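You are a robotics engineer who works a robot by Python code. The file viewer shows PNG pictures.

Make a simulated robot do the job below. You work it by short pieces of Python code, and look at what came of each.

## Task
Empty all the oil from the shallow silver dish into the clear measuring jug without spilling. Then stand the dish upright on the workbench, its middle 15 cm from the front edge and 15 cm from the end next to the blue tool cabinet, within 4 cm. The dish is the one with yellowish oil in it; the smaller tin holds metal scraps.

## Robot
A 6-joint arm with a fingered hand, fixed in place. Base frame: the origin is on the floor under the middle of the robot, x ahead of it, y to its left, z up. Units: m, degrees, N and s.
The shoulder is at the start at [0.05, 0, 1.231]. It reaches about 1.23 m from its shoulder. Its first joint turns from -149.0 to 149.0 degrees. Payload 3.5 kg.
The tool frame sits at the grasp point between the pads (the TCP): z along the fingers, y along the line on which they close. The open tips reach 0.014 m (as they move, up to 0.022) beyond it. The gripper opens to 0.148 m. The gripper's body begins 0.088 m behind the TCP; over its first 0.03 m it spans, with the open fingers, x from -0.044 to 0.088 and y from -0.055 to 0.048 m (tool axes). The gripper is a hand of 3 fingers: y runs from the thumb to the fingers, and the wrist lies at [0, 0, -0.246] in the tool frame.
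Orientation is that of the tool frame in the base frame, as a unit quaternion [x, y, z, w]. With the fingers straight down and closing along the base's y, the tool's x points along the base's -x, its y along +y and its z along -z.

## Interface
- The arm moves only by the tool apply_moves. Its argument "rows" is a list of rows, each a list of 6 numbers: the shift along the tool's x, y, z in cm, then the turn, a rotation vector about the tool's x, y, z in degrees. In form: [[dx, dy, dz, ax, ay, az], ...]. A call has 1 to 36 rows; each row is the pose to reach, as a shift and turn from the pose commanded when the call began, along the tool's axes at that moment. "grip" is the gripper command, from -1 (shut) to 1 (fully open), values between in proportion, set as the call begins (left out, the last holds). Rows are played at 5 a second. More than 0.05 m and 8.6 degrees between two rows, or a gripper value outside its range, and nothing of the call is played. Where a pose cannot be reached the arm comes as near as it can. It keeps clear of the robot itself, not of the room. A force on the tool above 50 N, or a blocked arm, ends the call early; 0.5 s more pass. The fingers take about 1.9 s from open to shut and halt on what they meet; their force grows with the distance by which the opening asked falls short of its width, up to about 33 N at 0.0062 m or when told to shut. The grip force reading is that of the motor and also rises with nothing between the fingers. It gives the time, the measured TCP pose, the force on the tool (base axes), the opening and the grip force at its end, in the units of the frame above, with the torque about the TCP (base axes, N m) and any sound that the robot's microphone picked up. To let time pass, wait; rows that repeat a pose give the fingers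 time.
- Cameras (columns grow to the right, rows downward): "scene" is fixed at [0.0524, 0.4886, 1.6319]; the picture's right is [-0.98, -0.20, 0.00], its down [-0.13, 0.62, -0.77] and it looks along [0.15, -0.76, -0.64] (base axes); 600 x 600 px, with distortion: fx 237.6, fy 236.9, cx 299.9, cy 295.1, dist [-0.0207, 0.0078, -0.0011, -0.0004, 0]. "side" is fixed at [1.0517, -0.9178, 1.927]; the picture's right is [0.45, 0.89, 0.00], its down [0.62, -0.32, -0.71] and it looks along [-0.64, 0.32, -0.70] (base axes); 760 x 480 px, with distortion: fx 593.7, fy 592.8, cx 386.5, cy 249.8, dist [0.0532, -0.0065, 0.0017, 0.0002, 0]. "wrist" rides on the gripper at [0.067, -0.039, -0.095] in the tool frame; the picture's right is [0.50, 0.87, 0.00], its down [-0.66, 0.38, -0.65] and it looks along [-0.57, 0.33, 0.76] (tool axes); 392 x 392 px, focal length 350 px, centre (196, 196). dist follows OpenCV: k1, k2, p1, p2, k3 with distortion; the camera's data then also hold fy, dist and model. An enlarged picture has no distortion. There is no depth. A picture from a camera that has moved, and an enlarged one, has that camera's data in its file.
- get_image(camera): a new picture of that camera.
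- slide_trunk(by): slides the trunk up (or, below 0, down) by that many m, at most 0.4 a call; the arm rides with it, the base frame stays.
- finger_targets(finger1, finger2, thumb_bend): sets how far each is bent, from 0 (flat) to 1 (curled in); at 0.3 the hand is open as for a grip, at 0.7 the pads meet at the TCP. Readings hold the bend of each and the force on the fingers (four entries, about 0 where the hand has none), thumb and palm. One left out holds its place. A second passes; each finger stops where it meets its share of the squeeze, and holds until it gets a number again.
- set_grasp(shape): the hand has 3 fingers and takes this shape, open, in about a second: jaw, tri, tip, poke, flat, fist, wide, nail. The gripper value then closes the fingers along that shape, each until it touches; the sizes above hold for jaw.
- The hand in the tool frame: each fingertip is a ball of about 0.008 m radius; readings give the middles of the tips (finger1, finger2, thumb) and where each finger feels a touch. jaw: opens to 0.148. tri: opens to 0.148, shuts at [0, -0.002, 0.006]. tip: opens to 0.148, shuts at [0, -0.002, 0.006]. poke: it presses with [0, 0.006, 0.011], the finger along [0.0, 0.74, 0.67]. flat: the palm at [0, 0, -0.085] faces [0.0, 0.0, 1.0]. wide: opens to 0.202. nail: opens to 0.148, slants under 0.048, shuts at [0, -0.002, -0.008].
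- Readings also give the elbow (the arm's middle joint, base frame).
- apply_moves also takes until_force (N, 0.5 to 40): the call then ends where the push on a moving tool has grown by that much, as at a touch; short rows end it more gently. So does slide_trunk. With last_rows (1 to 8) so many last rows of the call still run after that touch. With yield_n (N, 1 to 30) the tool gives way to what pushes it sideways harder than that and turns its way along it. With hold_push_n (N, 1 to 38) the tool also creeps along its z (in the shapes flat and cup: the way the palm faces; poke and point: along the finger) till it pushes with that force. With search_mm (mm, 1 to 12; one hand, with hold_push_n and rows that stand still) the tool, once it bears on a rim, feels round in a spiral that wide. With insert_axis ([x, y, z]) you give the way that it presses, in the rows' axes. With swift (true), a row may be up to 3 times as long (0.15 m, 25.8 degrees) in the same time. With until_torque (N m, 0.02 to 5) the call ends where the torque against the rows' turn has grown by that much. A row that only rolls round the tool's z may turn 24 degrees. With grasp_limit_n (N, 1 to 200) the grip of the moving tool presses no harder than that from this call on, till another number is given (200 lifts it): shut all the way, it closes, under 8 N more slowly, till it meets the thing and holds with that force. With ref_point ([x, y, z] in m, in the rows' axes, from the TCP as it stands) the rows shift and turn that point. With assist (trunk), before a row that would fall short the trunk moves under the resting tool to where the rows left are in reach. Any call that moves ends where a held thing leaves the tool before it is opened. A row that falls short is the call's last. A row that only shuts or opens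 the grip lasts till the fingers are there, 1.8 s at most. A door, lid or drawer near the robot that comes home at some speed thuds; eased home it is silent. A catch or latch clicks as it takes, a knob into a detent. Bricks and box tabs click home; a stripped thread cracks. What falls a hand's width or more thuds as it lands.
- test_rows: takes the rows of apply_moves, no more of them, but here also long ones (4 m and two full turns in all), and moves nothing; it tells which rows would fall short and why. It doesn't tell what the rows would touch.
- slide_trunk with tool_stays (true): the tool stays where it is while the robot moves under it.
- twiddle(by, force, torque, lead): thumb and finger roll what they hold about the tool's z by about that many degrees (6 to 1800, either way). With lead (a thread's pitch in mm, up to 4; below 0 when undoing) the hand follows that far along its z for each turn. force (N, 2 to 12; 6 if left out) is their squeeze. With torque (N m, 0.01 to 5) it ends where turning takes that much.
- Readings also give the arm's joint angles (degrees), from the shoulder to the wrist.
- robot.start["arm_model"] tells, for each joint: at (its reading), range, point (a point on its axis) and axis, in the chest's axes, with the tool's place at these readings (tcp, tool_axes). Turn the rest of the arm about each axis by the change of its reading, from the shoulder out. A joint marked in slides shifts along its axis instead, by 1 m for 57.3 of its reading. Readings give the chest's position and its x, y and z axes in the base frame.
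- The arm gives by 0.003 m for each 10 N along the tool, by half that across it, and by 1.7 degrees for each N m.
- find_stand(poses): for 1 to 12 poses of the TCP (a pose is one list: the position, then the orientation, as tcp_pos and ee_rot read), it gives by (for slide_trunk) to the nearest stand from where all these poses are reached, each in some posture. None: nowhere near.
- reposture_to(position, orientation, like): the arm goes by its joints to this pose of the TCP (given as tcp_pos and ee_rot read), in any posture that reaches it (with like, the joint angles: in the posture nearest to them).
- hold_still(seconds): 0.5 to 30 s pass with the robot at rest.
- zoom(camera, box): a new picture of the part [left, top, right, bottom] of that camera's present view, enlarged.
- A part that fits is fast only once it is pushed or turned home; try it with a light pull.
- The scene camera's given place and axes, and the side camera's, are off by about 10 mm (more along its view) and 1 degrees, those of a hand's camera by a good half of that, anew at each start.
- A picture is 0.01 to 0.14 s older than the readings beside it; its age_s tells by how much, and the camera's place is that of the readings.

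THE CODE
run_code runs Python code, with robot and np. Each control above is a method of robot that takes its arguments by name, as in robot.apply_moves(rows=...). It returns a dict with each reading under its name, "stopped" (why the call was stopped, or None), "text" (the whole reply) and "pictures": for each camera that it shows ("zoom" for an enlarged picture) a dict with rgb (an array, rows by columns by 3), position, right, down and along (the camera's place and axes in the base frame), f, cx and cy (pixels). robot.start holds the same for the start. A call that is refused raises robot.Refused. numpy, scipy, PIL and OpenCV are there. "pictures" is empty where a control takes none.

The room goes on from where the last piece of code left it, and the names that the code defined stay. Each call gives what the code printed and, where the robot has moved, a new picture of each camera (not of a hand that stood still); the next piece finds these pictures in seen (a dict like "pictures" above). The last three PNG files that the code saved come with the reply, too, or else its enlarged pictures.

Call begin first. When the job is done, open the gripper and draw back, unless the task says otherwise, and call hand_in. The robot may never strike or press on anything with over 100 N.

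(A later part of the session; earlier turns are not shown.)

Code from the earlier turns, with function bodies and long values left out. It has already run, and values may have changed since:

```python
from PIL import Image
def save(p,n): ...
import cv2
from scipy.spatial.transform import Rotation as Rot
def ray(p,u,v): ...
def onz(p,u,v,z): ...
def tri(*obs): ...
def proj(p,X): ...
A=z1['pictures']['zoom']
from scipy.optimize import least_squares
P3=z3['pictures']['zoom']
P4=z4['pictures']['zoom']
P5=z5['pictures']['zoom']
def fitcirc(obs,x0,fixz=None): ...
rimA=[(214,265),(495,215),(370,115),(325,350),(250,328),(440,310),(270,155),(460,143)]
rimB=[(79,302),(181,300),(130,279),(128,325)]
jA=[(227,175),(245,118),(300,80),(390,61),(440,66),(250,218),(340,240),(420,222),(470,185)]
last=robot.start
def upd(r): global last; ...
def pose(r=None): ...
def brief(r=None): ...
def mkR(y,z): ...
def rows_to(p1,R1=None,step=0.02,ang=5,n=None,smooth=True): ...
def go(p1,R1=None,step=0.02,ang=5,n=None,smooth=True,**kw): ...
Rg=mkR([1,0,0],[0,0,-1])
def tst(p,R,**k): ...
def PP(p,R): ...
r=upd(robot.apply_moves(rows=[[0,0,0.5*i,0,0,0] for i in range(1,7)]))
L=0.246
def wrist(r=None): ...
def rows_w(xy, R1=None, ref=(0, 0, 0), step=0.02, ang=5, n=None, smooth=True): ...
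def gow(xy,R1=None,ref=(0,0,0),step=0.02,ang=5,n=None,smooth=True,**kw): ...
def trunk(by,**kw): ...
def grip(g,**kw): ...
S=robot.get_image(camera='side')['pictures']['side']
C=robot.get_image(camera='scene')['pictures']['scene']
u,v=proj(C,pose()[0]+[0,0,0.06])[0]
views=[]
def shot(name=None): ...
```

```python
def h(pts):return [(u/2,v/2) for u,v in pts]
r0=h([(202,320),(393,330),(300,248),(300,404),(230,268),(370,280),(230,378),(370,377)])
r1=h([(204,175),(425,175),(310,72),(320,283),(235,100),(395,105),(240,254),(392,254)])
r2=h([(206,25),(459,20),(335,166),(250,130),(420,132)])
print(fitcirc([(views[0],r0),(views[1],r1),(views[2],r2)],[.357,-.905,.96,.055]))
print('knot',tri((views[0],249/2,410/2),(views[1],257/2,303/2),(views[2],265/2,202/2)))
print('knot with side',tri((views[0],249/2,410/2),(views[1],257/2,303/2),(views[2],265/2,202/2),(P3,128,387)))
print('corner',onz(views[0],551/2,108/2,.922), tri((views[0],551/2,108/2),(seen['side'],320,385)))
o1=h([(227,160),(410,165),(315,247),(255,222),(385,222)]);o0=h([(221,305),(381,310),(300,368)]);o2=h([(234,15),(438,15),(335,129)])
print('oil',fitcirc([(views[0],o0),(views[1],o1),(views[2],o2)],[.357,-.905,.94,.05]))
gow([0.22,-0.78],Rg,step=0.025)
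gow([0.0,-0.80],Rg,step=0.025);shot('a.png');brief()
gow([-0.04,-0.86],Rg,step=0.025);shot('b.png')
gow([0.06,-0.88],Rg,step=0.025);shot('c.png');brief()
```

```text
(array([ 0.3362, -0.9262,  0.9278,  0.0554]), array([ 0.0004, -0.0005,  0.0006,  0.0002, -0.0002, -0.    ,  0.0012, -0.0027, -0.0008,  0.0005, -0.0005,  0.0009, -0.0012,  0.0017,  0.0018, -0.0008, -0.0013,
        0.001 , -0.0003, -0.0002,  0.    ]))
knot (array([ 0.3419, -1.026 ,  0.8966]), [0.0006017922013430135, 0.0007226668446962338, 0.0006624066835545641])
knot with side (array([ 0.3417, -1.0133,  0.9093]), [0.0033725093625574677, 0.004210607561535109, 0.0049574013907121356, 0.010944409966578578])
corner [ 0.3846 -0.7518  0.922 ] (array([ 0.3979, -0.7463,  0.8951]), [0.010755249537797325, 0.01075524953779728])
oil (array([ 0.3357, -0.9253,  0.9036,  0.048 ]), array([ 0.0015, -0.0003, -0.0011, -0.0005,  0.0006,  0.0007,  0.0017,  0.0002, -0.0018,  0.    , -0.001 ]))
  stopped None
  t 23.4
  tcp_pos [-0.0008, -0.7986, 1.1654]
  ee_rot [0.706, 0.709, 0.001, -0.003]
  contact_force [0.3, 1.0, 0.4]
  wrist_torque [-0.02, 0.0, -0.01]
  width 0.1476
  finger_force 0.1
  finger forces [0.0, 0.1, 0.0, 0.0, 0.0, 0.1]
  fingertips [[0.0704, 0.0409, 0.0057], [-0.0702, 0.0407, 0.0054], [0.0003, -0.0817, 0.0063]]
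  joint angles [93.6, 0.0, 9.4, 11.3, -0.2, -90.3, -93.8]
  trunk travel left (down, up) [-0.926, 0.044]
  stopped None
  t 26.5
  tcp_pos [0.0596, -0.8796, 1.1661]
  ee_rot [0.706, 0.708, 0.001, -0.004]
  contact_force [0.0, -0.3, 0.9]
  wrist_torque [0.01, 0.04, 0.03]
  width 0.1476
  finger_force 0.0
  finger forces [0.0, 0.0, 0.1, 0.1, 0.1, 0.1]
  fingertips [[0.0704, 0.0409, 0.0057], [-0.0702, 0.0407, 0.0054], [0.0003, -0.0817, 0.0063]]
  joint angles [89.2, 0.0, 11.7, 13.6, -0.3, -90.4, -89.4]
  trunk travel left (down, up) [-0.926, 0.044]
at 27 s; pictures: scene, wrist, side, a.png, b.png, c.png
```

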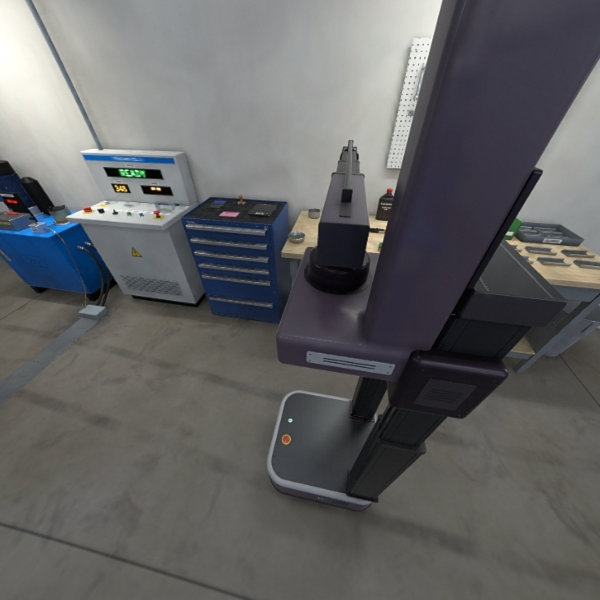

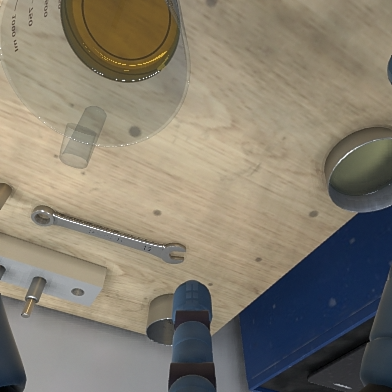

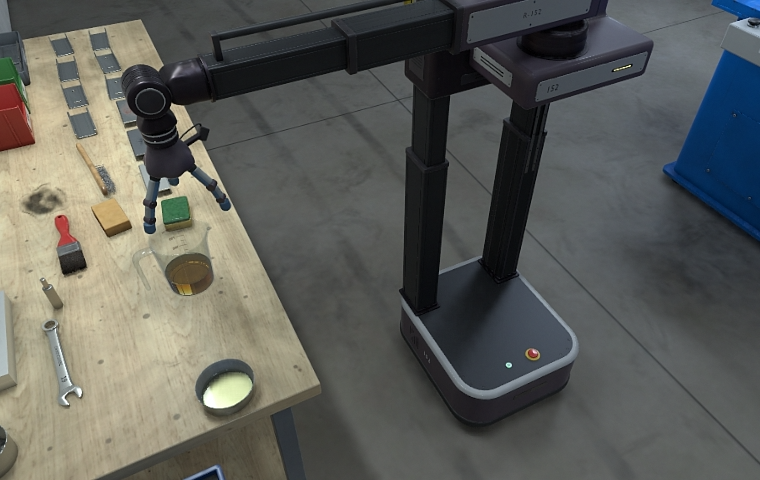

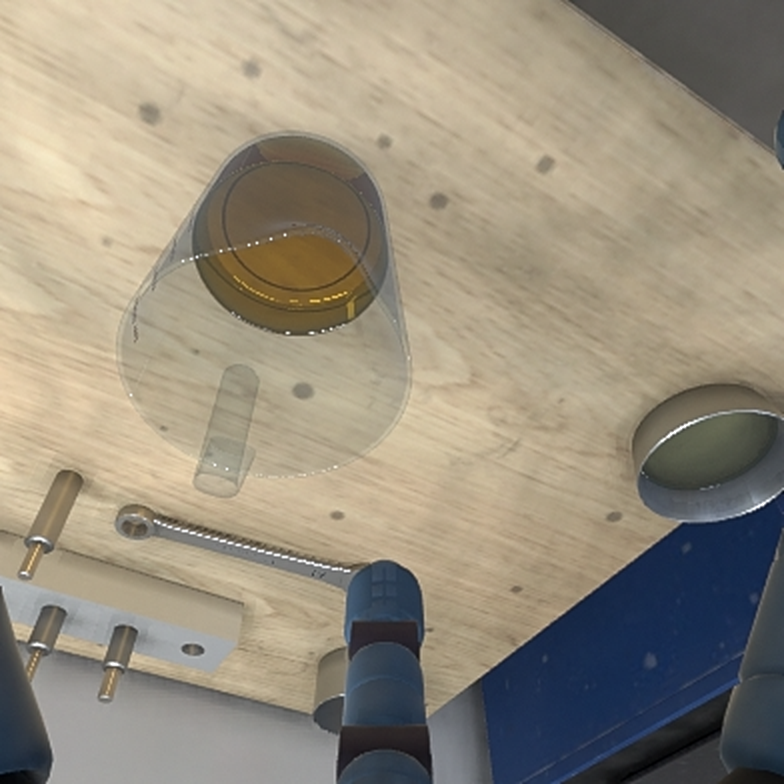

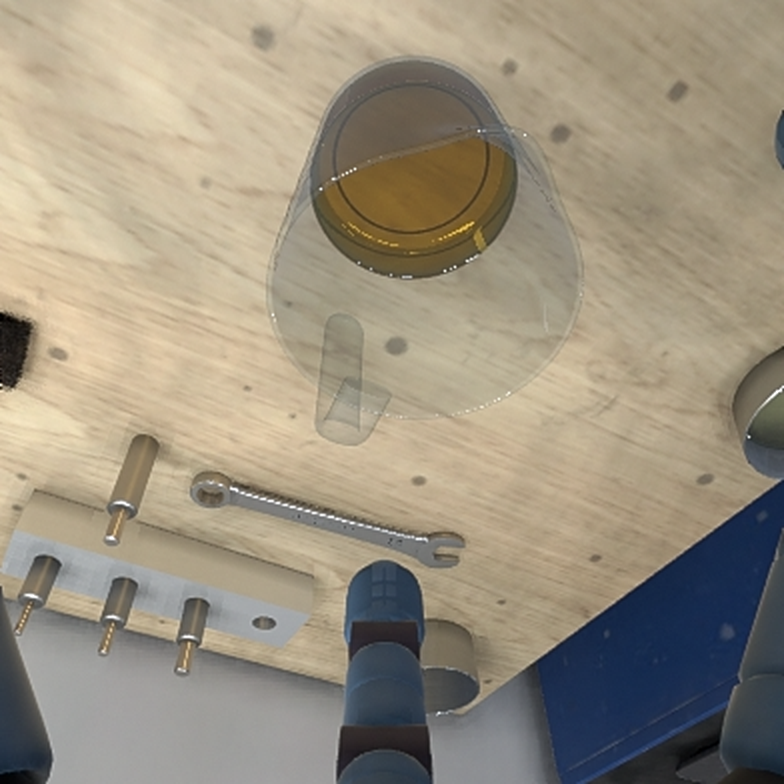

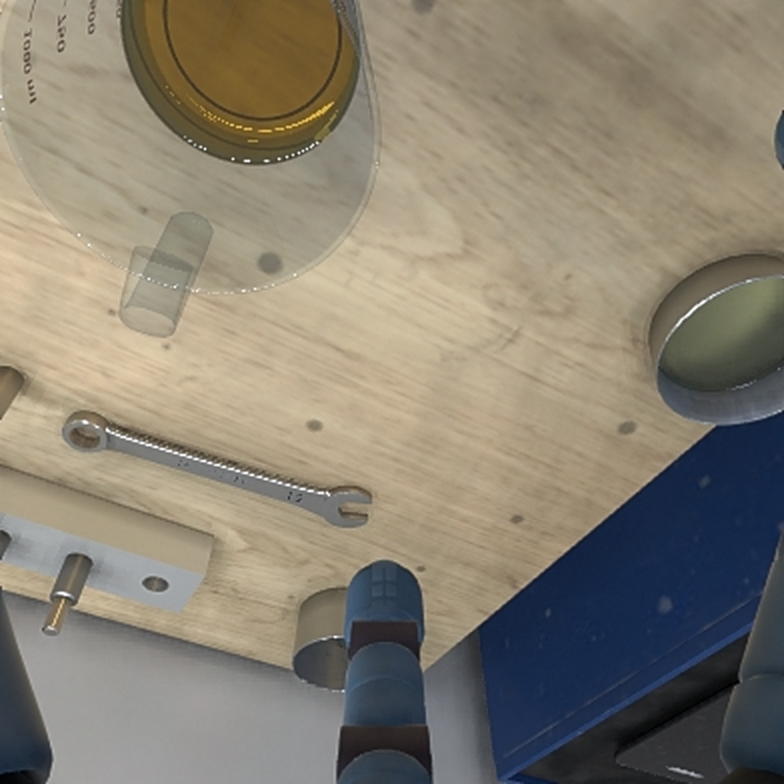

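```python
def Rz(a):return Rot.from_euler('z',a,degrees=True)
sides=[]
def sshot():
    p=robot.get_image(camera='side')['pictures']['side']; pp,R=pose()
    tips=pp+R.apply(np.array(last['fingertips']))
    u,v=proj(p,pp+[0,0,0.03])[0]
    z=robot.zoom(camera='side',box=[int(u-95),int(v-60),int(u+95),int(v+60)])['pictures']['zoom']
    sides.append((z,tips));return z
for xy,a in [((0.17,-0.82),45),((0.30,-0.86),-45),((0.40,-0.88),-90),((0.36,-0.91),-135),((0.2,-0.93),-180),((0.17,-0.90),-95),((0.12,-0.84),-50)]:
    gow(xy,Rz(a)*Rg,step=0.025,ang=7); robot.hold_still(seconds=0.5); shot(); sshot(); print(last['tcp_pos'],last['joint angles'])
W=np.vstack([np.hstack([v['rgb'] for v in views[6:10]]),np.hstack([v['rgb'] for v in views[10:13]]+[views[0]['rgb']])])
Image.fromarray(W).save('a.png')
```

```text
[0.17, -0.821, 1.1646] [81.5, 0.0, 10.2, 12.0, -0.4, -89.7, -126.5]
[0.3001, -0.8605, 1.1653] [73.7, 0.0, 12.2, 13.9, -0.2, -90.0, -28.9]
[0.3998, -0.8792, 1.1644] [68.4, 0.0, 13.7, 15.3, 0.4, -90.1, 21.7]
[0.3617, -0.9089, 1.1655] [71.2, 0.0, 14.1, 15.6, 0.1, -89.6, 63.8]
[0.1987, -0.9316, 1.1652] [80.9, 0.0, 13.7, 15.1, -0.1, -90.0, 99.2]
[0.171, -0.8997, 1.1657] [82.4, 0.0, 12.7, 14.1, 0.0, -90.2, 12.7]
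[0.1172, -0.8396, 1.165] [85.4, 0.0, 10.9, 12.2, 0.1, -90.0, -35.4]
at 52 s; pictures: scene, wrist, side, a.png
```

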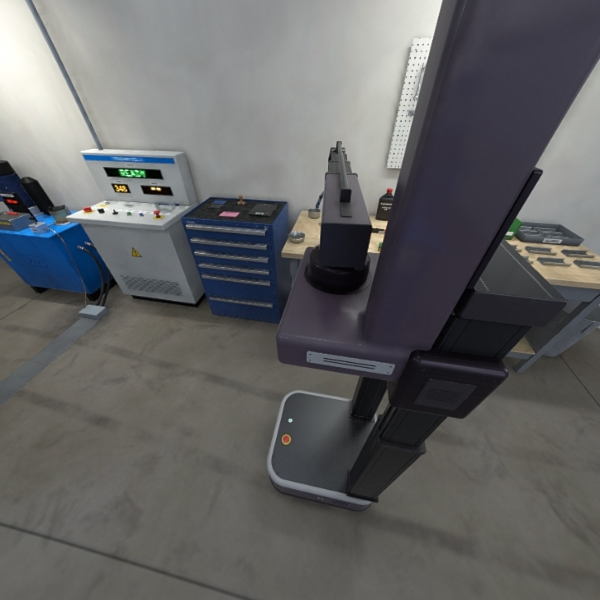

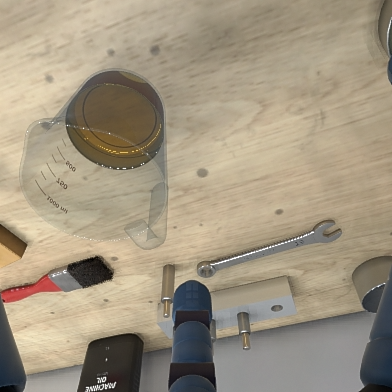

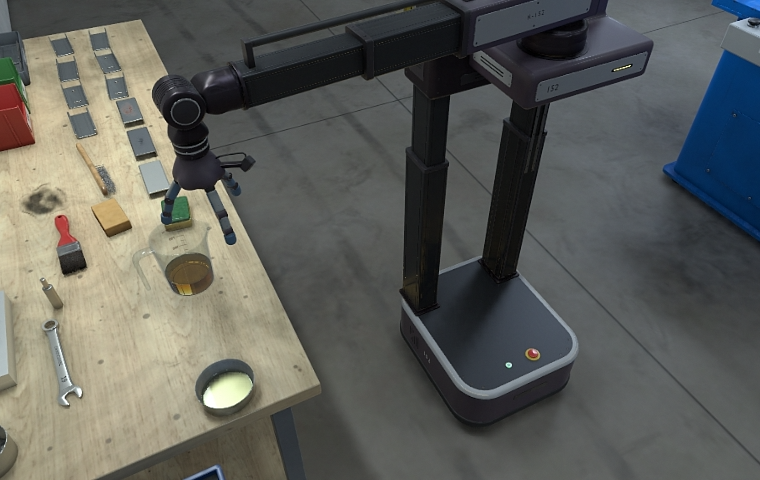

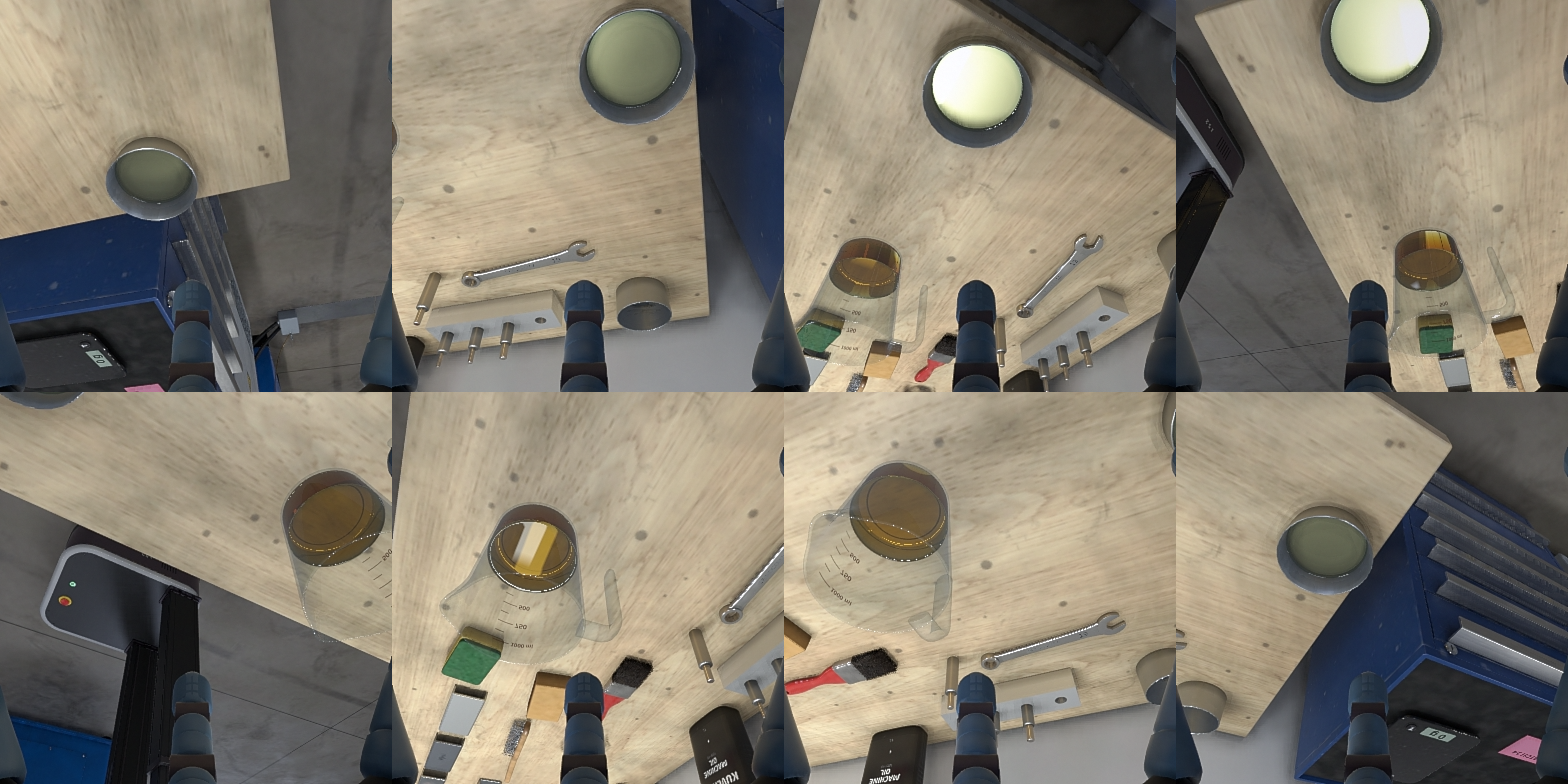

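```python
K={1:{0:(124.5,205),1:(128.5,151.5),2:(132.5,101),3:(307,258),4:(352.5,239.5),5:(313.5,214),6:(84,188),7:(258,140),8:(270,124)},
2:{3:(151.5,195),4:(198,172.5),5:(134.5,131),7:(56,188),9:(322,208),11:(217,157),12:(202,173)},
3:{0:(213,51.5),6:(262,148),9:(67,25)},
5:{3:(219,100.5),4:(280,66.5),11:(121,86),12:(154,50),10:(254,102)},
6:{3:(273,82),4:(339,45.5),10:(208,82),11:(124,57),9:(173,214)},
7:{0:(89.5,253),1:(90.5,211.5),2:(90,173.5),3:(258,294.5),4:(297.5,279),5:(258,259.5),7:(266,211),8:(352,171)}}
def refine(img,u,v,r=6):
    g=cv2.cvtColor(img,cv2.COLOR_RGB2GRAY).astype(float)
    for _ in range(2):
        x0,y0=int(round(u))-r,int(round(v))-r
        w=g[max(y0,0):y0+2*r+1,max(x0,0):x0+2*r+1]
        bg=np.percentile(w,80); d=np.clip(bg-w-0.4*(bg-w.min()),0,None)
        yy,xx=np.mgrid[:w.shape[0],:w.shape[1]]
        u=(d*xx).sum()/d.sum()+max(x0,0)+0.5; v=(d*yy).sum()/d.sum()+max(y0,0)+0.5
    return u,v
KK={k:{i:refine(views[i]['rgb'],*uv) for i,uv in o.items()} for k,o in K.items()}
def corr(p,q):
    M=np.stack([p['right'],p['down'],p['along']],1)
    M2=M@Rot.from_rotvec(q[3:6]).as_matrix()
    o=dict(p);o['position']=np.array(p['position'])+M@q[:3];o['right'],o['down'],o['along']=M2.T
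    return o
ks=list(KK)
def res(x,pr=True):
    q=x[:6];zb=x[6];r=[]
    for j,k in enumerate(ks):
        X=np.r_[x[7+2*j:9+2*j],zb]
        for i,uv in KK[k].items(): r+=list(proj(corr(views[i],q),X)[0]-uv)
    r+=list(q[:3]/0.005)+list(q[3:]/0.01)
    return r
x0=np.r_[np.zeros(6),0.9,np.concatenate([onz(views[list(KK[k])[0]],*list(KK[k].values())[0],0.9)[:2] for k in ks])]
o=least_squares(res,x0,loss='soft_l1');print(o.x[:3],np.degrees(o.x[3:6]),o.x[6],o.x[7:].reshape(-1,2));print(np.round(o.fun,1))
qw=o.x[:6];zb=o.x[6];KN={k:np.r_[o.x[7+2*j:9+2*j],zb] for j,k in enumerate(ks)}
V=[corr(v,qw) for v in views]
r6=[(106,177),(198,178),(152,219),(152,147)];r7=[(188,66),(303,62),(246,123),(246,9)];r8=[(139,97),(248,97),(193,147),(193,43)];r9=[(145,35),(266,33),(205,102)]
print(fitcirc([(V[0],r0),(V[1],r1),(V[2],r2),(V[6],r6),(V[7],r7),(V[8],r8),(V[9],r9)],[.357,-.905,.96,.055]))
print('oil',fitcirc([(V[0],o0),(V[1],o1),(V[2],o2)],[.357,-.905,.94,.05]))
print('corner',tri((V[0],275.5,54),(V[6],289,179),(V[9],20,15)))
for i,uv in [(6,(268,0)),(6,(0,238)),(7,(300,0)),(7,(317,315)),(10,(0,98)),(10,(391,268)),(2,(68,301))]:print(i,uv,onz(V[i],*uv,zb))
```

```text
[ 0.0005 -0.0027 -0.0017] [0.2349 0.5073 0.3484] 0.8938451548976154 [[ 0.3439 -1.0202]
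 [ 0.0656 -1.0244]
 [ 0.3461 -0.7769]
 [ 0.0716 -0.8618]
 [ 0.1098 -0.8158]
 [ 0.3361 -1.1416]]
[  0.3   0.1  -0.3  -0.9  -0.5  -0.1  -0.    0.6   0.4   0.2  -0.1  -0.5  -0.4  -0.3   0.5  -0.2   0.4  -0.3  -0.3   0.   -0.   -0.3  -0.8  -0.7  -0.7  -0.5
   0.8  -2.1  31.4 -19.2  -0.4  -0.4   6.6   0.6   1.1   0.4   8.7  32.3  -0.4   0.6  -0.   -0.2   0.3  -0.4  -0.2   0.7  -1.   21.8  -0.8   0.9  -0.5   0.1
   0.3  52.4 -41.8 -26.7   1.8  -2.    0.5   0.3   0.   -0.4  -0.4   0.7  -0.2   0.6   0.1   0.4  -0.2  -0.2   1.   -0.   -5.    0.1   0.1  -0.5  -0.3   0.4
   0.9   0.6]
(array([ 0.3371, -0.9185,  0.9283,  0.0552]), array([ 0.0001, -0.0007,  0.0002, -0.0004, -0.0003, -0.0005,  0.0005, -0.0028, -0.001 , -0.    , -0.0017,  0.0015, -0.0019,  0.0006,  0.002 , -0.0004, -0.0013,
        0.0003,  0.0008,  0.0007,  0.0007,  0.0003,  0.0022, -0.0004,  0.0016, -0.0005, -0.0001, -0.0004, -0.0001, -0.001 ,  0.0001, -0.0008,  0.0008,  0.0008,
       -0.0017,  0.0028]))
oil (array([ 0.3375, -0.9196,  0.9004,  0.0482]), array([ 0.0013, -0.0004, -0.0011, -0.0005,  0.0006,  0.0008,  0.0016,  0.0003, -0.0016, -0.    , -0.0011]))
corner (array([ 0.3973, -0.7512,  0.8931]), [0.0009771085507794346, 0.000921728430835874, 0.0001164539378235118])
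6 (268, 0) [ 0.18   -0.7512  0.8938]
6 (0, 238) [ 0.3966 -1.189   0.8938]
7 (300, 0) [ 0.4001 -0.8784  0.8938]
7 (317, 315) [ 0.3958 -1.4467  0.8938]
10 (0, 98) [ 0.3376 -0.7503  0.8938]
10 (391, 268) [-0.2913 -0.7548  0.8938]
2 (68, 301) [ 0.3966 -1.4446  0.8938]
at 52 s; pictures: none, as the robot has not moved
```

```python
for it in range(2):
    for k in ks:
        for i in list(KK[k]):
            e=np.linalg.norm(proj(corr(views[i],qw),KN[k])[0]-KK[k][i])
            if e>4: print('drop',k,i,round(e,1)); del KK[k][i]
    o=least_squares(res,o.x,loss='soft_l1');qw=o.x[:6];zb=o.x[6];KN={k:np.r_[o.x[7+2*j:9+2*j],zb] for j,k in enumerate(ks)}
print(qw[:3],np.degrees(qw[3:]),zb,np.std(o.fun))
V=[corr(v,qw) for v in views]
dish,_=fitcirc([(V[0],r0),(V[1],r1),(V[2],r2),(V[6],r6),(V[7],r7),(V[8],r8),(V[9],r9)],[.357,-.905,.96,.055]);print('dish',dish)
j3=h([(117,358),(411,365),(275,477),(340,466),(385,430),(135,405),(180,452),(145,285)])
j4=h([(267,290),(583,280),(425,418),(500,398),(555,350),(290,358),(290,215)])
j5=h([(381,150),(225,293),(300,274),(355,220),(80,237),(20,160)])
jug,e=fitcirc([(V[3],j3),(V[4],j4),(V[5],j5)],[.02,-.91,1.04,.058]);print('jug',jug,e)
print('spout',tri((V[3],161,111),(V[4],257.5,64),(V[11],51,207),(V[12],29,124)))
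def circ(c,r,z,n=72):
    a=np.linspace(0,2*np.pi,n);return np.stack([c[0]+r*np.cos(a),c[1]+r*np.sin(a),np.full(n,z)],1)
def overlay(p,curves,s=1.5,cols=((255,0,0),(0,255,0),(0,0,255),(255,0,255))):
    im=cv2.resize(p['rgb'],None,fx=s,fy=s,interpolation=cv2.INTER_CUBIC)
    for c,col in zip(curves,cols):
        for u,v in proj(p,c):
            if abs(u)<5000 and abs(v)<5000: cv2.circle(im,(int(u*s),int(v*s)),1,col,-1)
    return im
cv=[circ(jug,jug[3],jug[2],40),circ(dish,dish[3],dish[2],30)]
Image.fromarray(np.vstack([np.hstack([overlay(V[i],cv) for i in (9,10)]),np.hstack([overlay(V[i],cv) for i in (11,12)])])).save('a.png')
Image.fromarray(np.vstack([np.hstack([overlay(z,[t],1) for z,t in sides[0:2]]),np.hstack([overlay(z,[t],1) for z,t in sides[4:6]])])).save('b.png')
```

```text
drop 2 11 36.8
drop 3 0 6.7
drop 3 9 33.4
drop 5 10 21.9
drop 6 10 52.4
drop 6 11 49.6
drop 7 8 5.0
[-0.0004 -0.0029 -0.0024] [0.3604 0.6055 0.3119] 0.8930639516209867 0.43092030773536094
dish [ 0.3369 -0.9184  0.9263  0.0555]
jug [ 0.0078 -0.9102  1.0349  0.0596] [ 0.      0.0005  0.0004  0.0002 -0.002  -0.0004  0.0018  0.     -0.0003  0.0004  0.0004 -0.     -0.0009 -0.0002  0.0004  0.0011  0.0001  0.0002 -0.0002
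 -0.0007 -0.0009]
spout (array([-0.0023, -0.8389,  1.0315]), [0.0011220683934934082, 0.0020706859618439453, 0.0038976694904371847, 0.004432325553330078])
at 52 s; pictures: a.png, b.png
```

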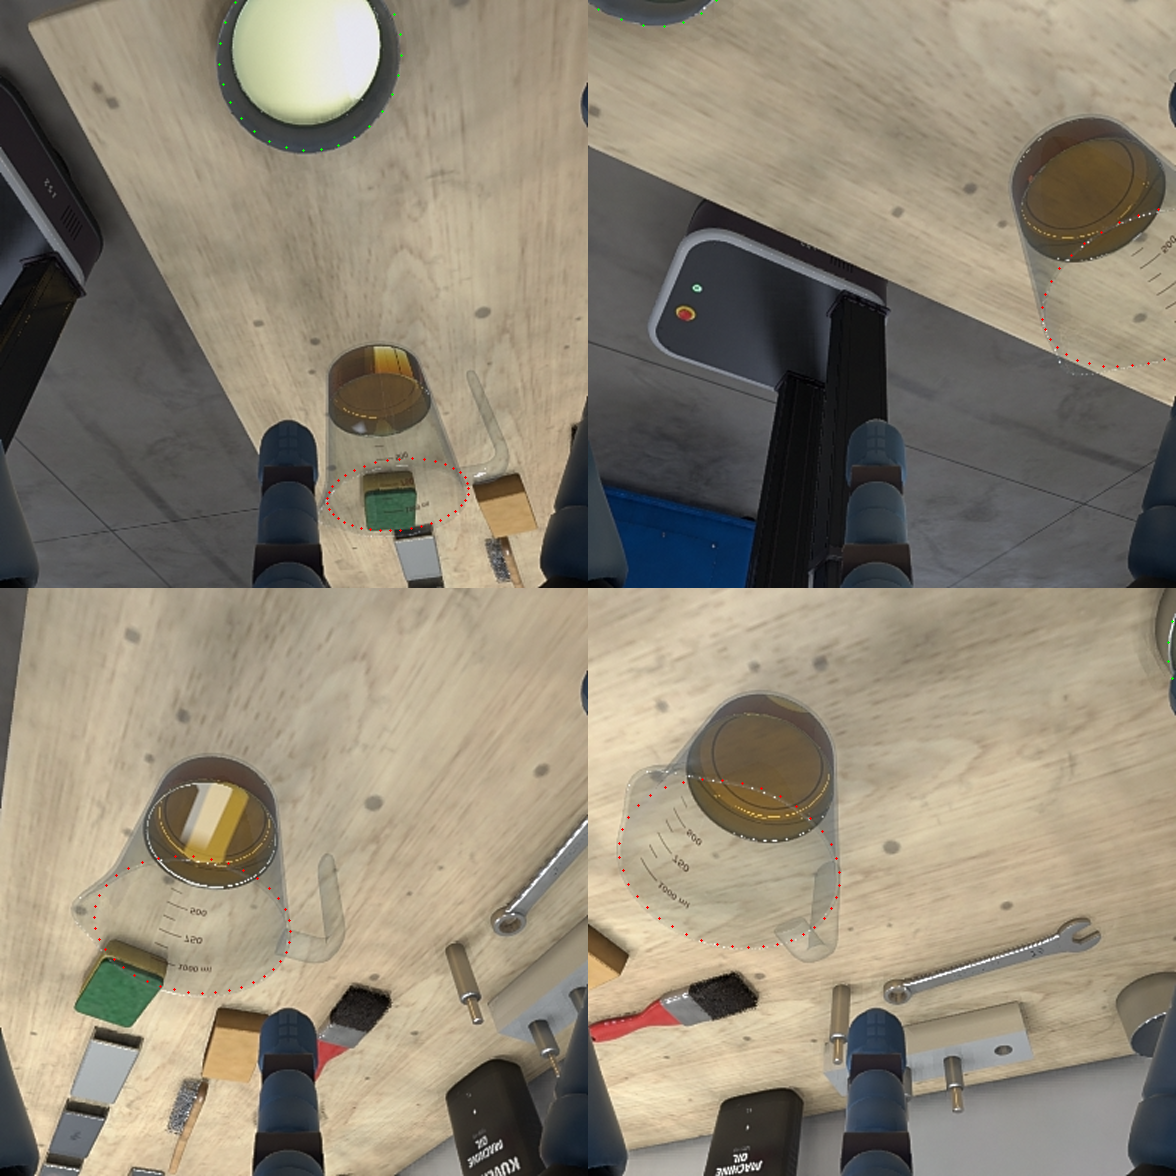

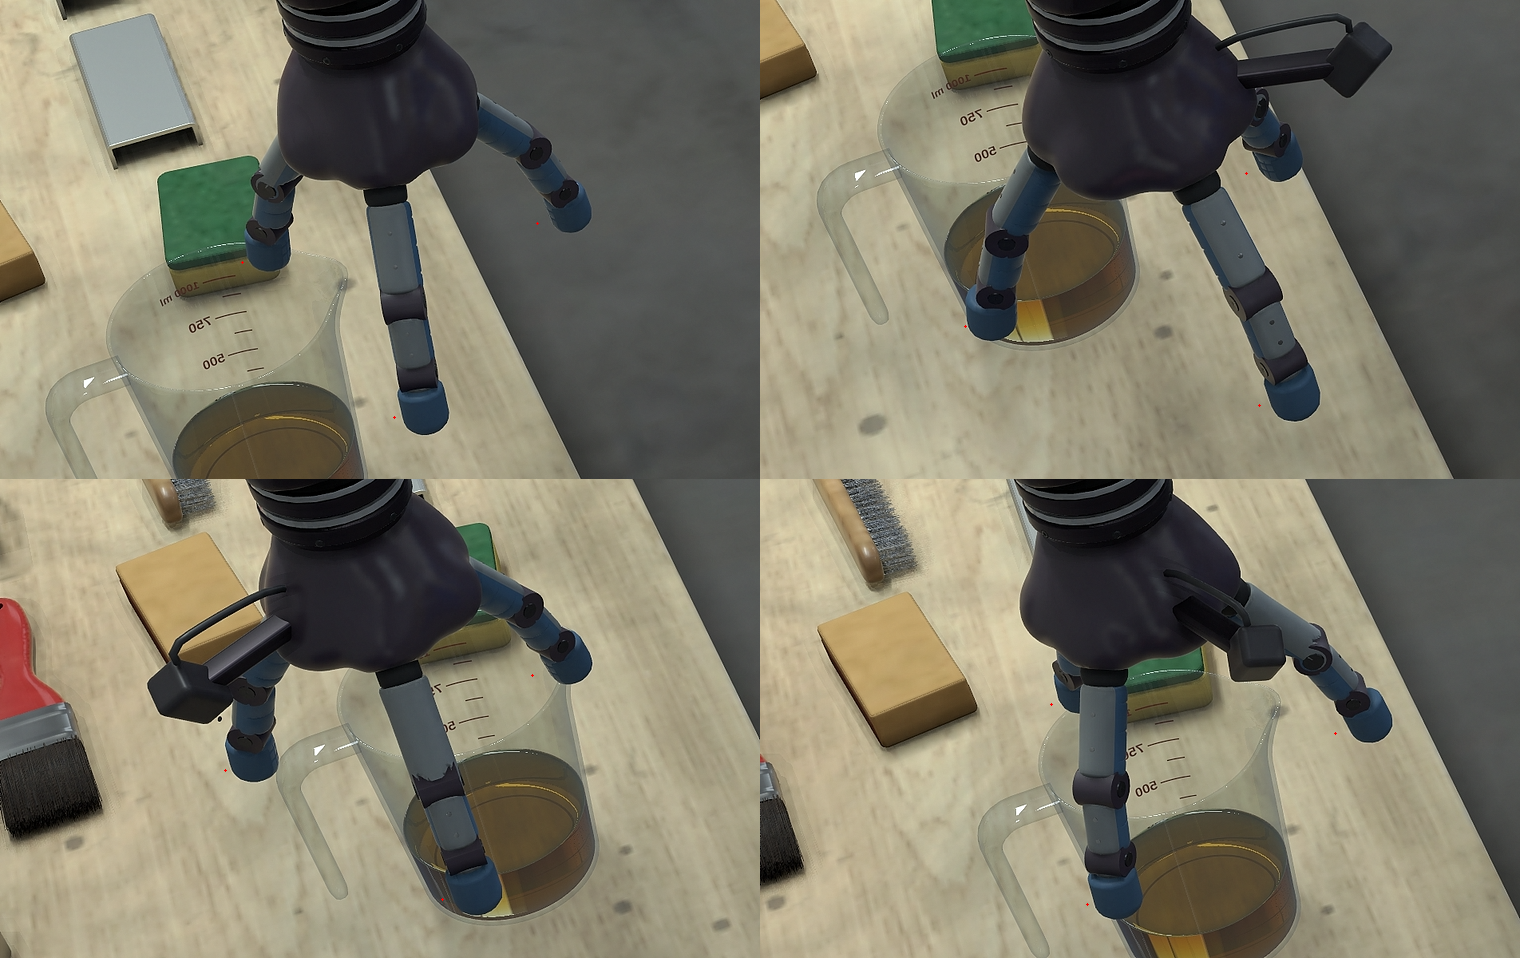

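```python
obs=[]
for i,pts in {0:[(267,250),(423,412),(569,212)],1:[(231,318),(534,398),(517,162)],4:[(252,281),(476,413),(566,184)],5:[(355,418),(606,242)]}.items():
    z,t=sides[i];pr=proj(z,t)
    for uv in pts:
        j=np.argmin(np.linalg.norm(pr+[28,-8]-uv,axis=1));obs.append((z,t[j],uv))
corner=tri((V[0],275.5,54),(V[6],289,179),(V[9],20,15))[0];print(corner)
obs+=[(P3,KN[1],(128,387)),(P3,KN[3],(690,153)),(A,KN[2],(223,251)),(A,KN[5],(369,204)),(A,KN[6],(418,213)),(A,corner,(568,387))]
def calib(obs):
    f=lambda q:np.r_[np.concatenate([(proj(corr(p,q),X)[0]-uv)/p['f']*1000 for p,X,uv in obs]),q[:3]/0.012,q[3:]/0.018]
    o=least_squares(f,np.zeros(6),loss='soft_l1');print(o.x[:3],np.degrees(o.x[3:]),np.round(o.fun,1));return o.x
qs=calib(obs)
qc=calib([(P5,corner,(40,405)),(P5,KN[3],(101,393)),(P5,KN[2],(319,264)),(P5,KN[5],(368,379)),(P5,KN[6],(326,397)),(P5,np.array([0.3965,-1.446,zb]),(161,154))])
print('dish',fitcirc([(corr(P3,qs),rimA),(corr(P5,qc),rimB)],[.357,-.905,.96,.055]))
print('jug',fitcirc([(corr(P4,qs),jA)],[.01,-.9,1.035,.055],1.035))
print('dish bottom', fitcirc([(corr(P3,qs),[(350,383),(300,376),(410,371),(460,339)]),(corr(P5,qc),[(128,352),(100,347),(160,346)])],[.337,-.918,zb,.05],zb))
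gow([0.337,-0.9185],Rg,step=0.025,ang=7)
F0=upd(robot.hold_still(seconds=5));brief()
```

```text
[ 0.3978 -0.7503  0.8906]
[-0.0145 -0.0138  0.0001] [-0.935   0.0512 -0.16  ] [ 1.2 -0.2  0.5 -2.1 -2.  -0.1  2.5 -0.  -1.   0.1 -0.5  0.5  1.  -0.1 -0.9 -0.5 -2.4  0.2  1.4 -0.9 -1.2  0.3  1.4  1.9  2.7  3.  -0.2 -0.1 -0.2 -0.3  0.1
 -0.7 -1.4  0.6 -1.2 -1.1  0.  -0.9  0.  -0.2]
[ 0.0002  0.0005 -0.003 ] [-0.9002  0.5578  0.776 ] [ 0.7 -0.3 -2.5  0.6 43.7 31.4 -1.2 -1.   0.4 -0.4 -0.2 -0.2  0.   0.  -0.3 -0.9  0.5  0.8]
dish (array([ 0.3361, -0.9184,  0.9296,  0.0554]), array([ 0.0006,  0.0006,  0.    , -0.0011,  0.0002, -0.0008, -0.0004, -0.0007,  0.0011,  0.0001,  0.    ,  0.0004]))
jug (array([ 0.0038, -0.9091,  1.0169,  0.0594]), array([-0.0008,  0.0017,  0.0004, -0.0013,  0.    , -0.0005, -0.0008,  0.001 ,  0.0003]))
dish bottom (array([ 0.3376, -0.9185,  0.8931,  0.0478]), array([-0.001 ,  0.0008, -0.0006,  0.0009, -0.0004,  0.0002,  0.    ]))
  stopped None
  t 60.8
  tcp_pos [0.3385, -0.9207, 1.1663]
  ee_rot [0.71, 0.704, -0.003, -0.002]
  contact_force [-0.1, 0.0, 0.3]
  wrist_torque [-0.03, 0.01, 0.0]
  width 0.1476
  finger_force 0.1
  finger forces [0.0, 0.1, 0.1, 0.0, 0.1, 0.0]
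  fingertips [[0.0704, 0.0409, 0.0057], [-0.0702, 0.0407, 0.0054], [0.0003, -0.0817, 0.0063]]
  joint angles [72.5, 0.0, 14.4, 15.6, -0.4, -90.1, -72.0]
  trunk travel left (down, up) [-0.926, 0.044]
at 61 s; pictures: scene, wrist, side
```

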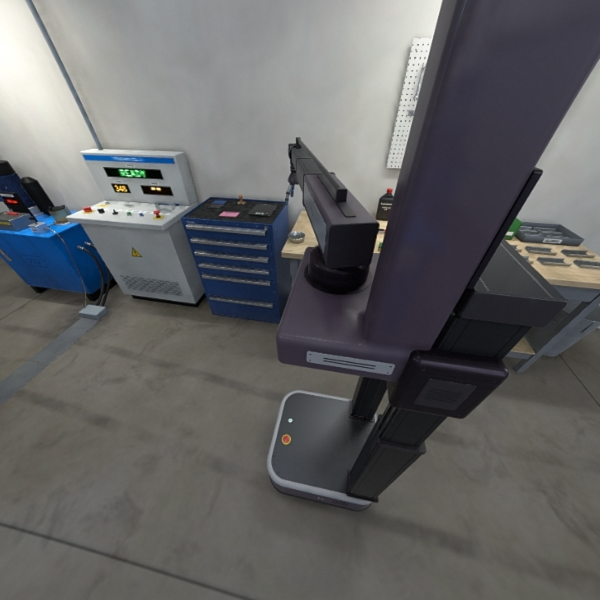

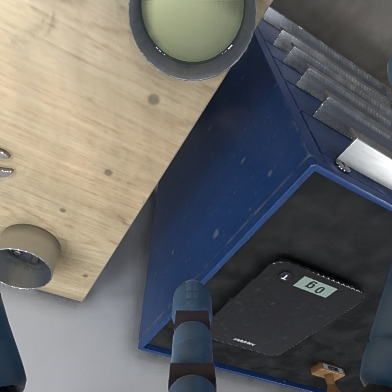

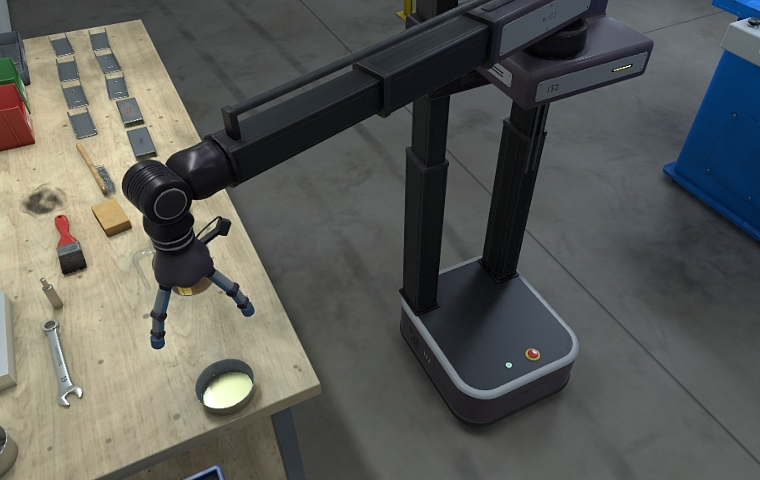

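```python
def Rt(th):return Rot.from_euler('y',-th,degrees=True)*Rg
print(Rt(90).apply([0,0,1]),Rt(90).apply([0,1,0]))
LIP=np.array([0,0.0553,-0.01])
gow([0.0,-0.91],Rg,ref=LIP,step=0.025);brief()
print(robot.test_rows(rows=rows_w([0.0,-0.91],Rt(120),ref=LIP,ang=5))['text'])
for th in (30,60,90,115):
    gow([0.0,-0.91],Rt(th),ref=LIP,ang=4);p,R=pose();print(th,p+R.apply(LIP),wrist(),(R*Rt(th).inv()).as_rotvec(degrees=True),last['joint angles'],last['t'])
gow([0.0,-0.91],Rt(45),ref=LIP,ang=5)
ims=[]
for sh in ('jaw','tip','tri'):
    upd(robot.set_grasp(shape=sh));grip(0.46);upd(robot.hold_still(seconds=0.5));print(sh,last['width'],last['fingertips'])
    C=corr(robot.get_image(camera='scene')['pictures']['scene'],qc)
    u,v=proj(C,pose()[0]+[0.03,0,0.03])[0]
    ims.append(robot.get_image(camera='wrist')['pictures']['wrist']['rgb'])
    S=corr(robot.get_image(camera='side')['pictures']['side'],qs)
    u,v=proj(S,pose()[0]+[0.02,0,0.02])[0]
    save(robot.zoom(camera='side',box=[int(u-80),max(0,int(v-50)),int(u+80),int(v+50)])['pictures']['zoom'],sh+'.png')
```

```text
[ 1.  0. -0.] [0. 0. 1.]
  stopped None
  t 66.3
  tcp_pos [-0.0556, -0.9106, 1.1644]
  ee_rot [0.707, 0.707, 0.001, 0.002]
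  contact_force [0.4, 0.3, -0.4]
  wrist_torque [-0.01, 0.01, 0.01]
  width 0.1476
  finger_force 0.0
  finger forces [0.0, 0.0, 0.1, 0.1, 0.1, 0.1]
  fingertips [[0.0704, 0.0409, 0.0057], [-0.0702, 0.0407, 0.0054], [0.0003, -0.0817, 0.0063]]
  joint angles [96.7, 0.0, 13.1, 14.2, 0.2, -90.1, -96.7]
  trunk travel left (down, up) [-0.926, 0.044]
every row is in reach
fingertips at the last pose, as now bent (base frame): [[0.021, -0.839, 1.571], [0.022, -0.981, 1.57], [0.083, -0.91, 1.464]]
30 [ 0.0008 -0.9106  1.2327] [-0.1643 -0.9124  1.4102] [0.1299 0.2572 0.4542] [103.3, 0.0, 13.7, 14.7, 29.0, -96.8, -101.9] 69.2
60 [-0.     -0.9093  1.3426] [-0.232  -0.9085  1.413 ] [-0.0999  0.088  -0.1512] [107.2, 0.0, 14.1, 15.2, 58.7, -104.8, -98.9] 72.0
90 [-0.0013 -0.9098  1.4666] [-0.2374 -0.9101  1.4118] [0.2292 0.1146 0.1146] [107.5, 0.0, 14.2, 15.2, 89.9, -107.5, -89.8] 74.9
115 [-0.0005 -0.9101  1.5609] [-0.1907 -0.9104  1.4107] [-0.0683 -0.1135  0.0435] [104.8, 0.0, 13.9, 14.8, 115.9, -103.5, -83.7] 77.3
jaw 0.1064 [[0.053, 0.0309, 0.0062], [-0.054, 0.0309, 0.0059], [0.0005, -0.0618, 0.0054]]
tip 0.1063 [[0.053, 0.0312, 0.0054], [-0.0528, 0.0297, 0.0056], [-0.0007, -0.0622, 0.0058]]
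tri 0.1043 [[0.0531, 0.0314, 0.0067], [-0.0525, 0.0313, 0.0056], [0.0005, -0.062, 0.0067]]
at 92 s; pictures: scene, wrist, side, jaw.png, tip.png, tri.png
```

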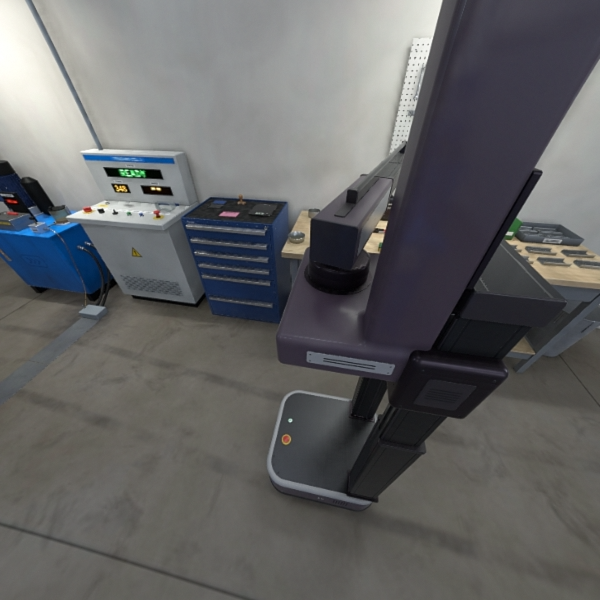

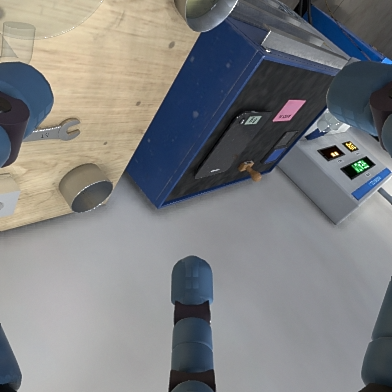

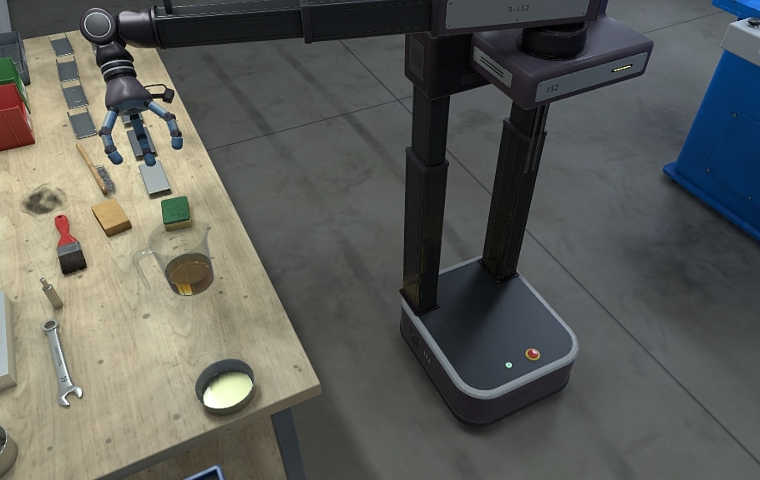

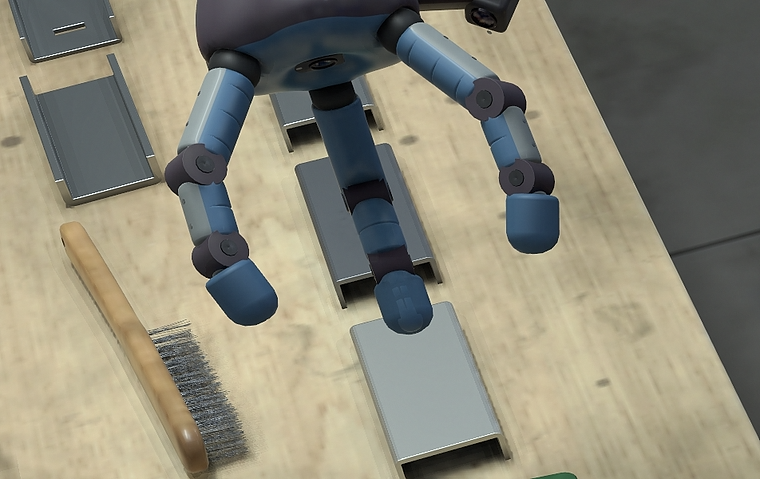

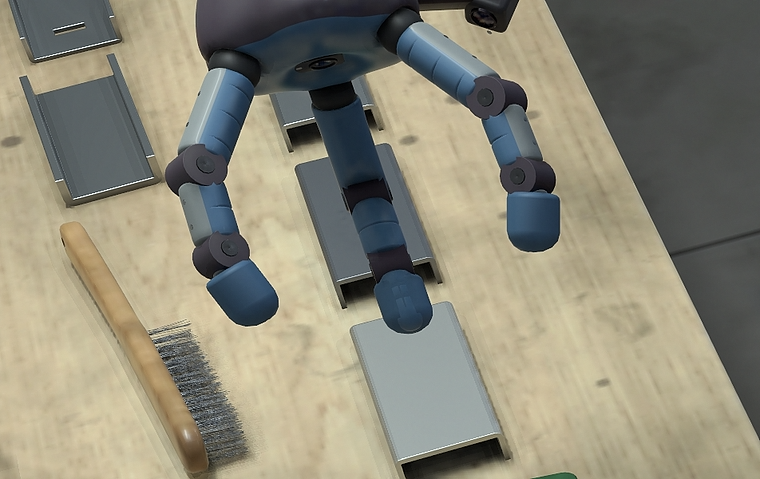

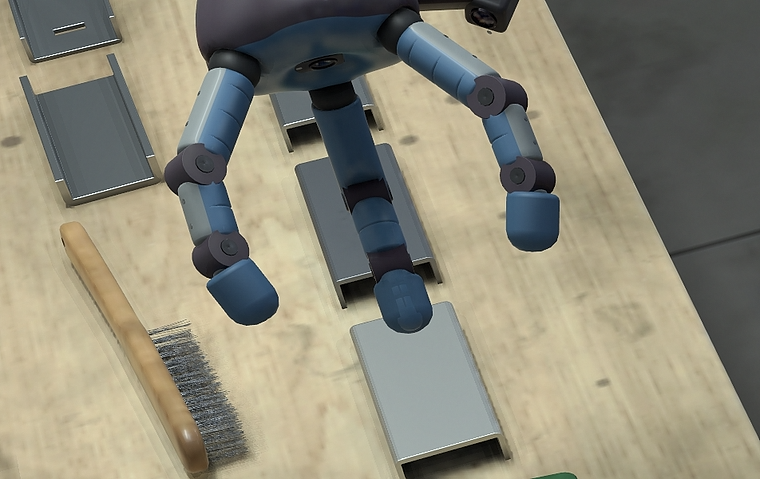

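```python
upd(robot.set_grasp(shape='jaw'))
def Rt(th):return Rot.from_euler('y',th,degrees=True)*Rg
print(Rt(90).apply([0,0,1]),Rt(90).apply([0,1,0]))
JX=[0.006,-0.910]
gow(JX,Rt(0),ref=LIP,ang=5)
print(robot.test_rows(rows=rows_w(JX,Rt(120),ref=LIP,ang=5))['text'])
for th in (30,60,63,66,90,115):
    gow(JX,Rt(th),ref=LIP,ang=4);p,R=pose();print(th,p+R.apply(LIP),wrist(),(R*Rt(th).inv()).as_rotvec(degrees=True),last['joint angles'],last['t'])
    if th==63:
        for by in (-0.01,-0.004,0.014):
            trunk(by);print('  trunk',by,wrist(),last['t'])
save(robot.get_image(camera='side')['pictures']['side'],'a.png')
gow(JX,Rt(0),ref=LIP,ang=5)
gow([0.337,-0.9185],Rg,step=0.025);brief()
```

```text
[-1.  0. -0.] [ 0.  0. -1.]
every row is in reach
fingertips at the last pose, as now bent (base frame): [[0.0, -0.839, 1.499], [0.0, -0.981, 1.5], [0.061, -0.909, 1.606]]
30 [ 0.0052 -0.9099  1.1799] [ 0.0745 -0.9092  1.4121] [-0.1355 -0.1789  0.1202] [88.4, 0.0, 13.0, 13.9, -29.8, -90.5, -88.7] 99.2
60 [ 0.0077 -0.9105  1.2442] [ 0.1842 -0.9102  1.4103] [-0.0701 -0.0583  0.0405] [81.7, 0.0, 13.3, 14.2, -59.7, -97.1, -85.9] 102.1
63 [ 0.005  -0.9112  1.255 ] [ 0.1899 -0.9109  1.4117] [ 0.0847 -0.0717  0.1382] [81.2, 0.0, 13.4, 14.2, -62.7, -97.7, -86.0] 103.2
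  trunk -0.01 [ 0.1912 -0.9106  1.4028] 103.9
  trunk -0.004 [ 0.1913 -0.9106  1.398 ] 104.6
  trunk 0.014 [ 0.1907 -0.911   1.412 ] 105.6
66 [ 0.0064 -0.9083  1.2645] [ 0.2004 -0.9076  1.4098] [-0.1359  0.3466  0.0882] [80.6, 0.0, 13.4, 14.2, -66.0, -98.4, -86.2] 106.4
90 [ 0.0037 -0.911   1.3548] [ 0.2394 -0.9125  1.4112] [ 0.4009 -0.2863 -0.2863] [78.2, 0.0, 13.7, 14.5, -89.8, -102.1, -90.3] 108.8
115 [ 0.0066 -0.9098  1.4609] [ 0.2437 -0.9098  1.4105] [-0.      0.1819 -0.    ] [78.0, 0.0, 13.7, 14.4, -115.6, -100.9, -95.0] 111.1
  stopped None
  t 124.1
  tcp_pos [0.3375, -0.9189, 1.1652]
  ee_rot [0.706, 0.708, 0.002, 0.002]
  contact_force [-0.2, -0.3, 0.0]
  wrist_torque [0.0, -0.02, 0.03]
  width 0.1457
  finger_force 0.1
  finger forces [0.1, 0.1, 0.1, 0.0, 0.0, 0.0]
  fingertips [[0.0716, 0.0406, 0.0049], [-0.0704, 0.0409, 0.006], [-0.0005, -0.082, 0.0058]]
  joint angles [72.7, 0.0, 14.7, 15.3, 0.3, -89.9, -72.8]
  trunk travel left (down, up) [-0.926, 0.044]
at 124 s; pictures: scene, wrist, side, a.png
```

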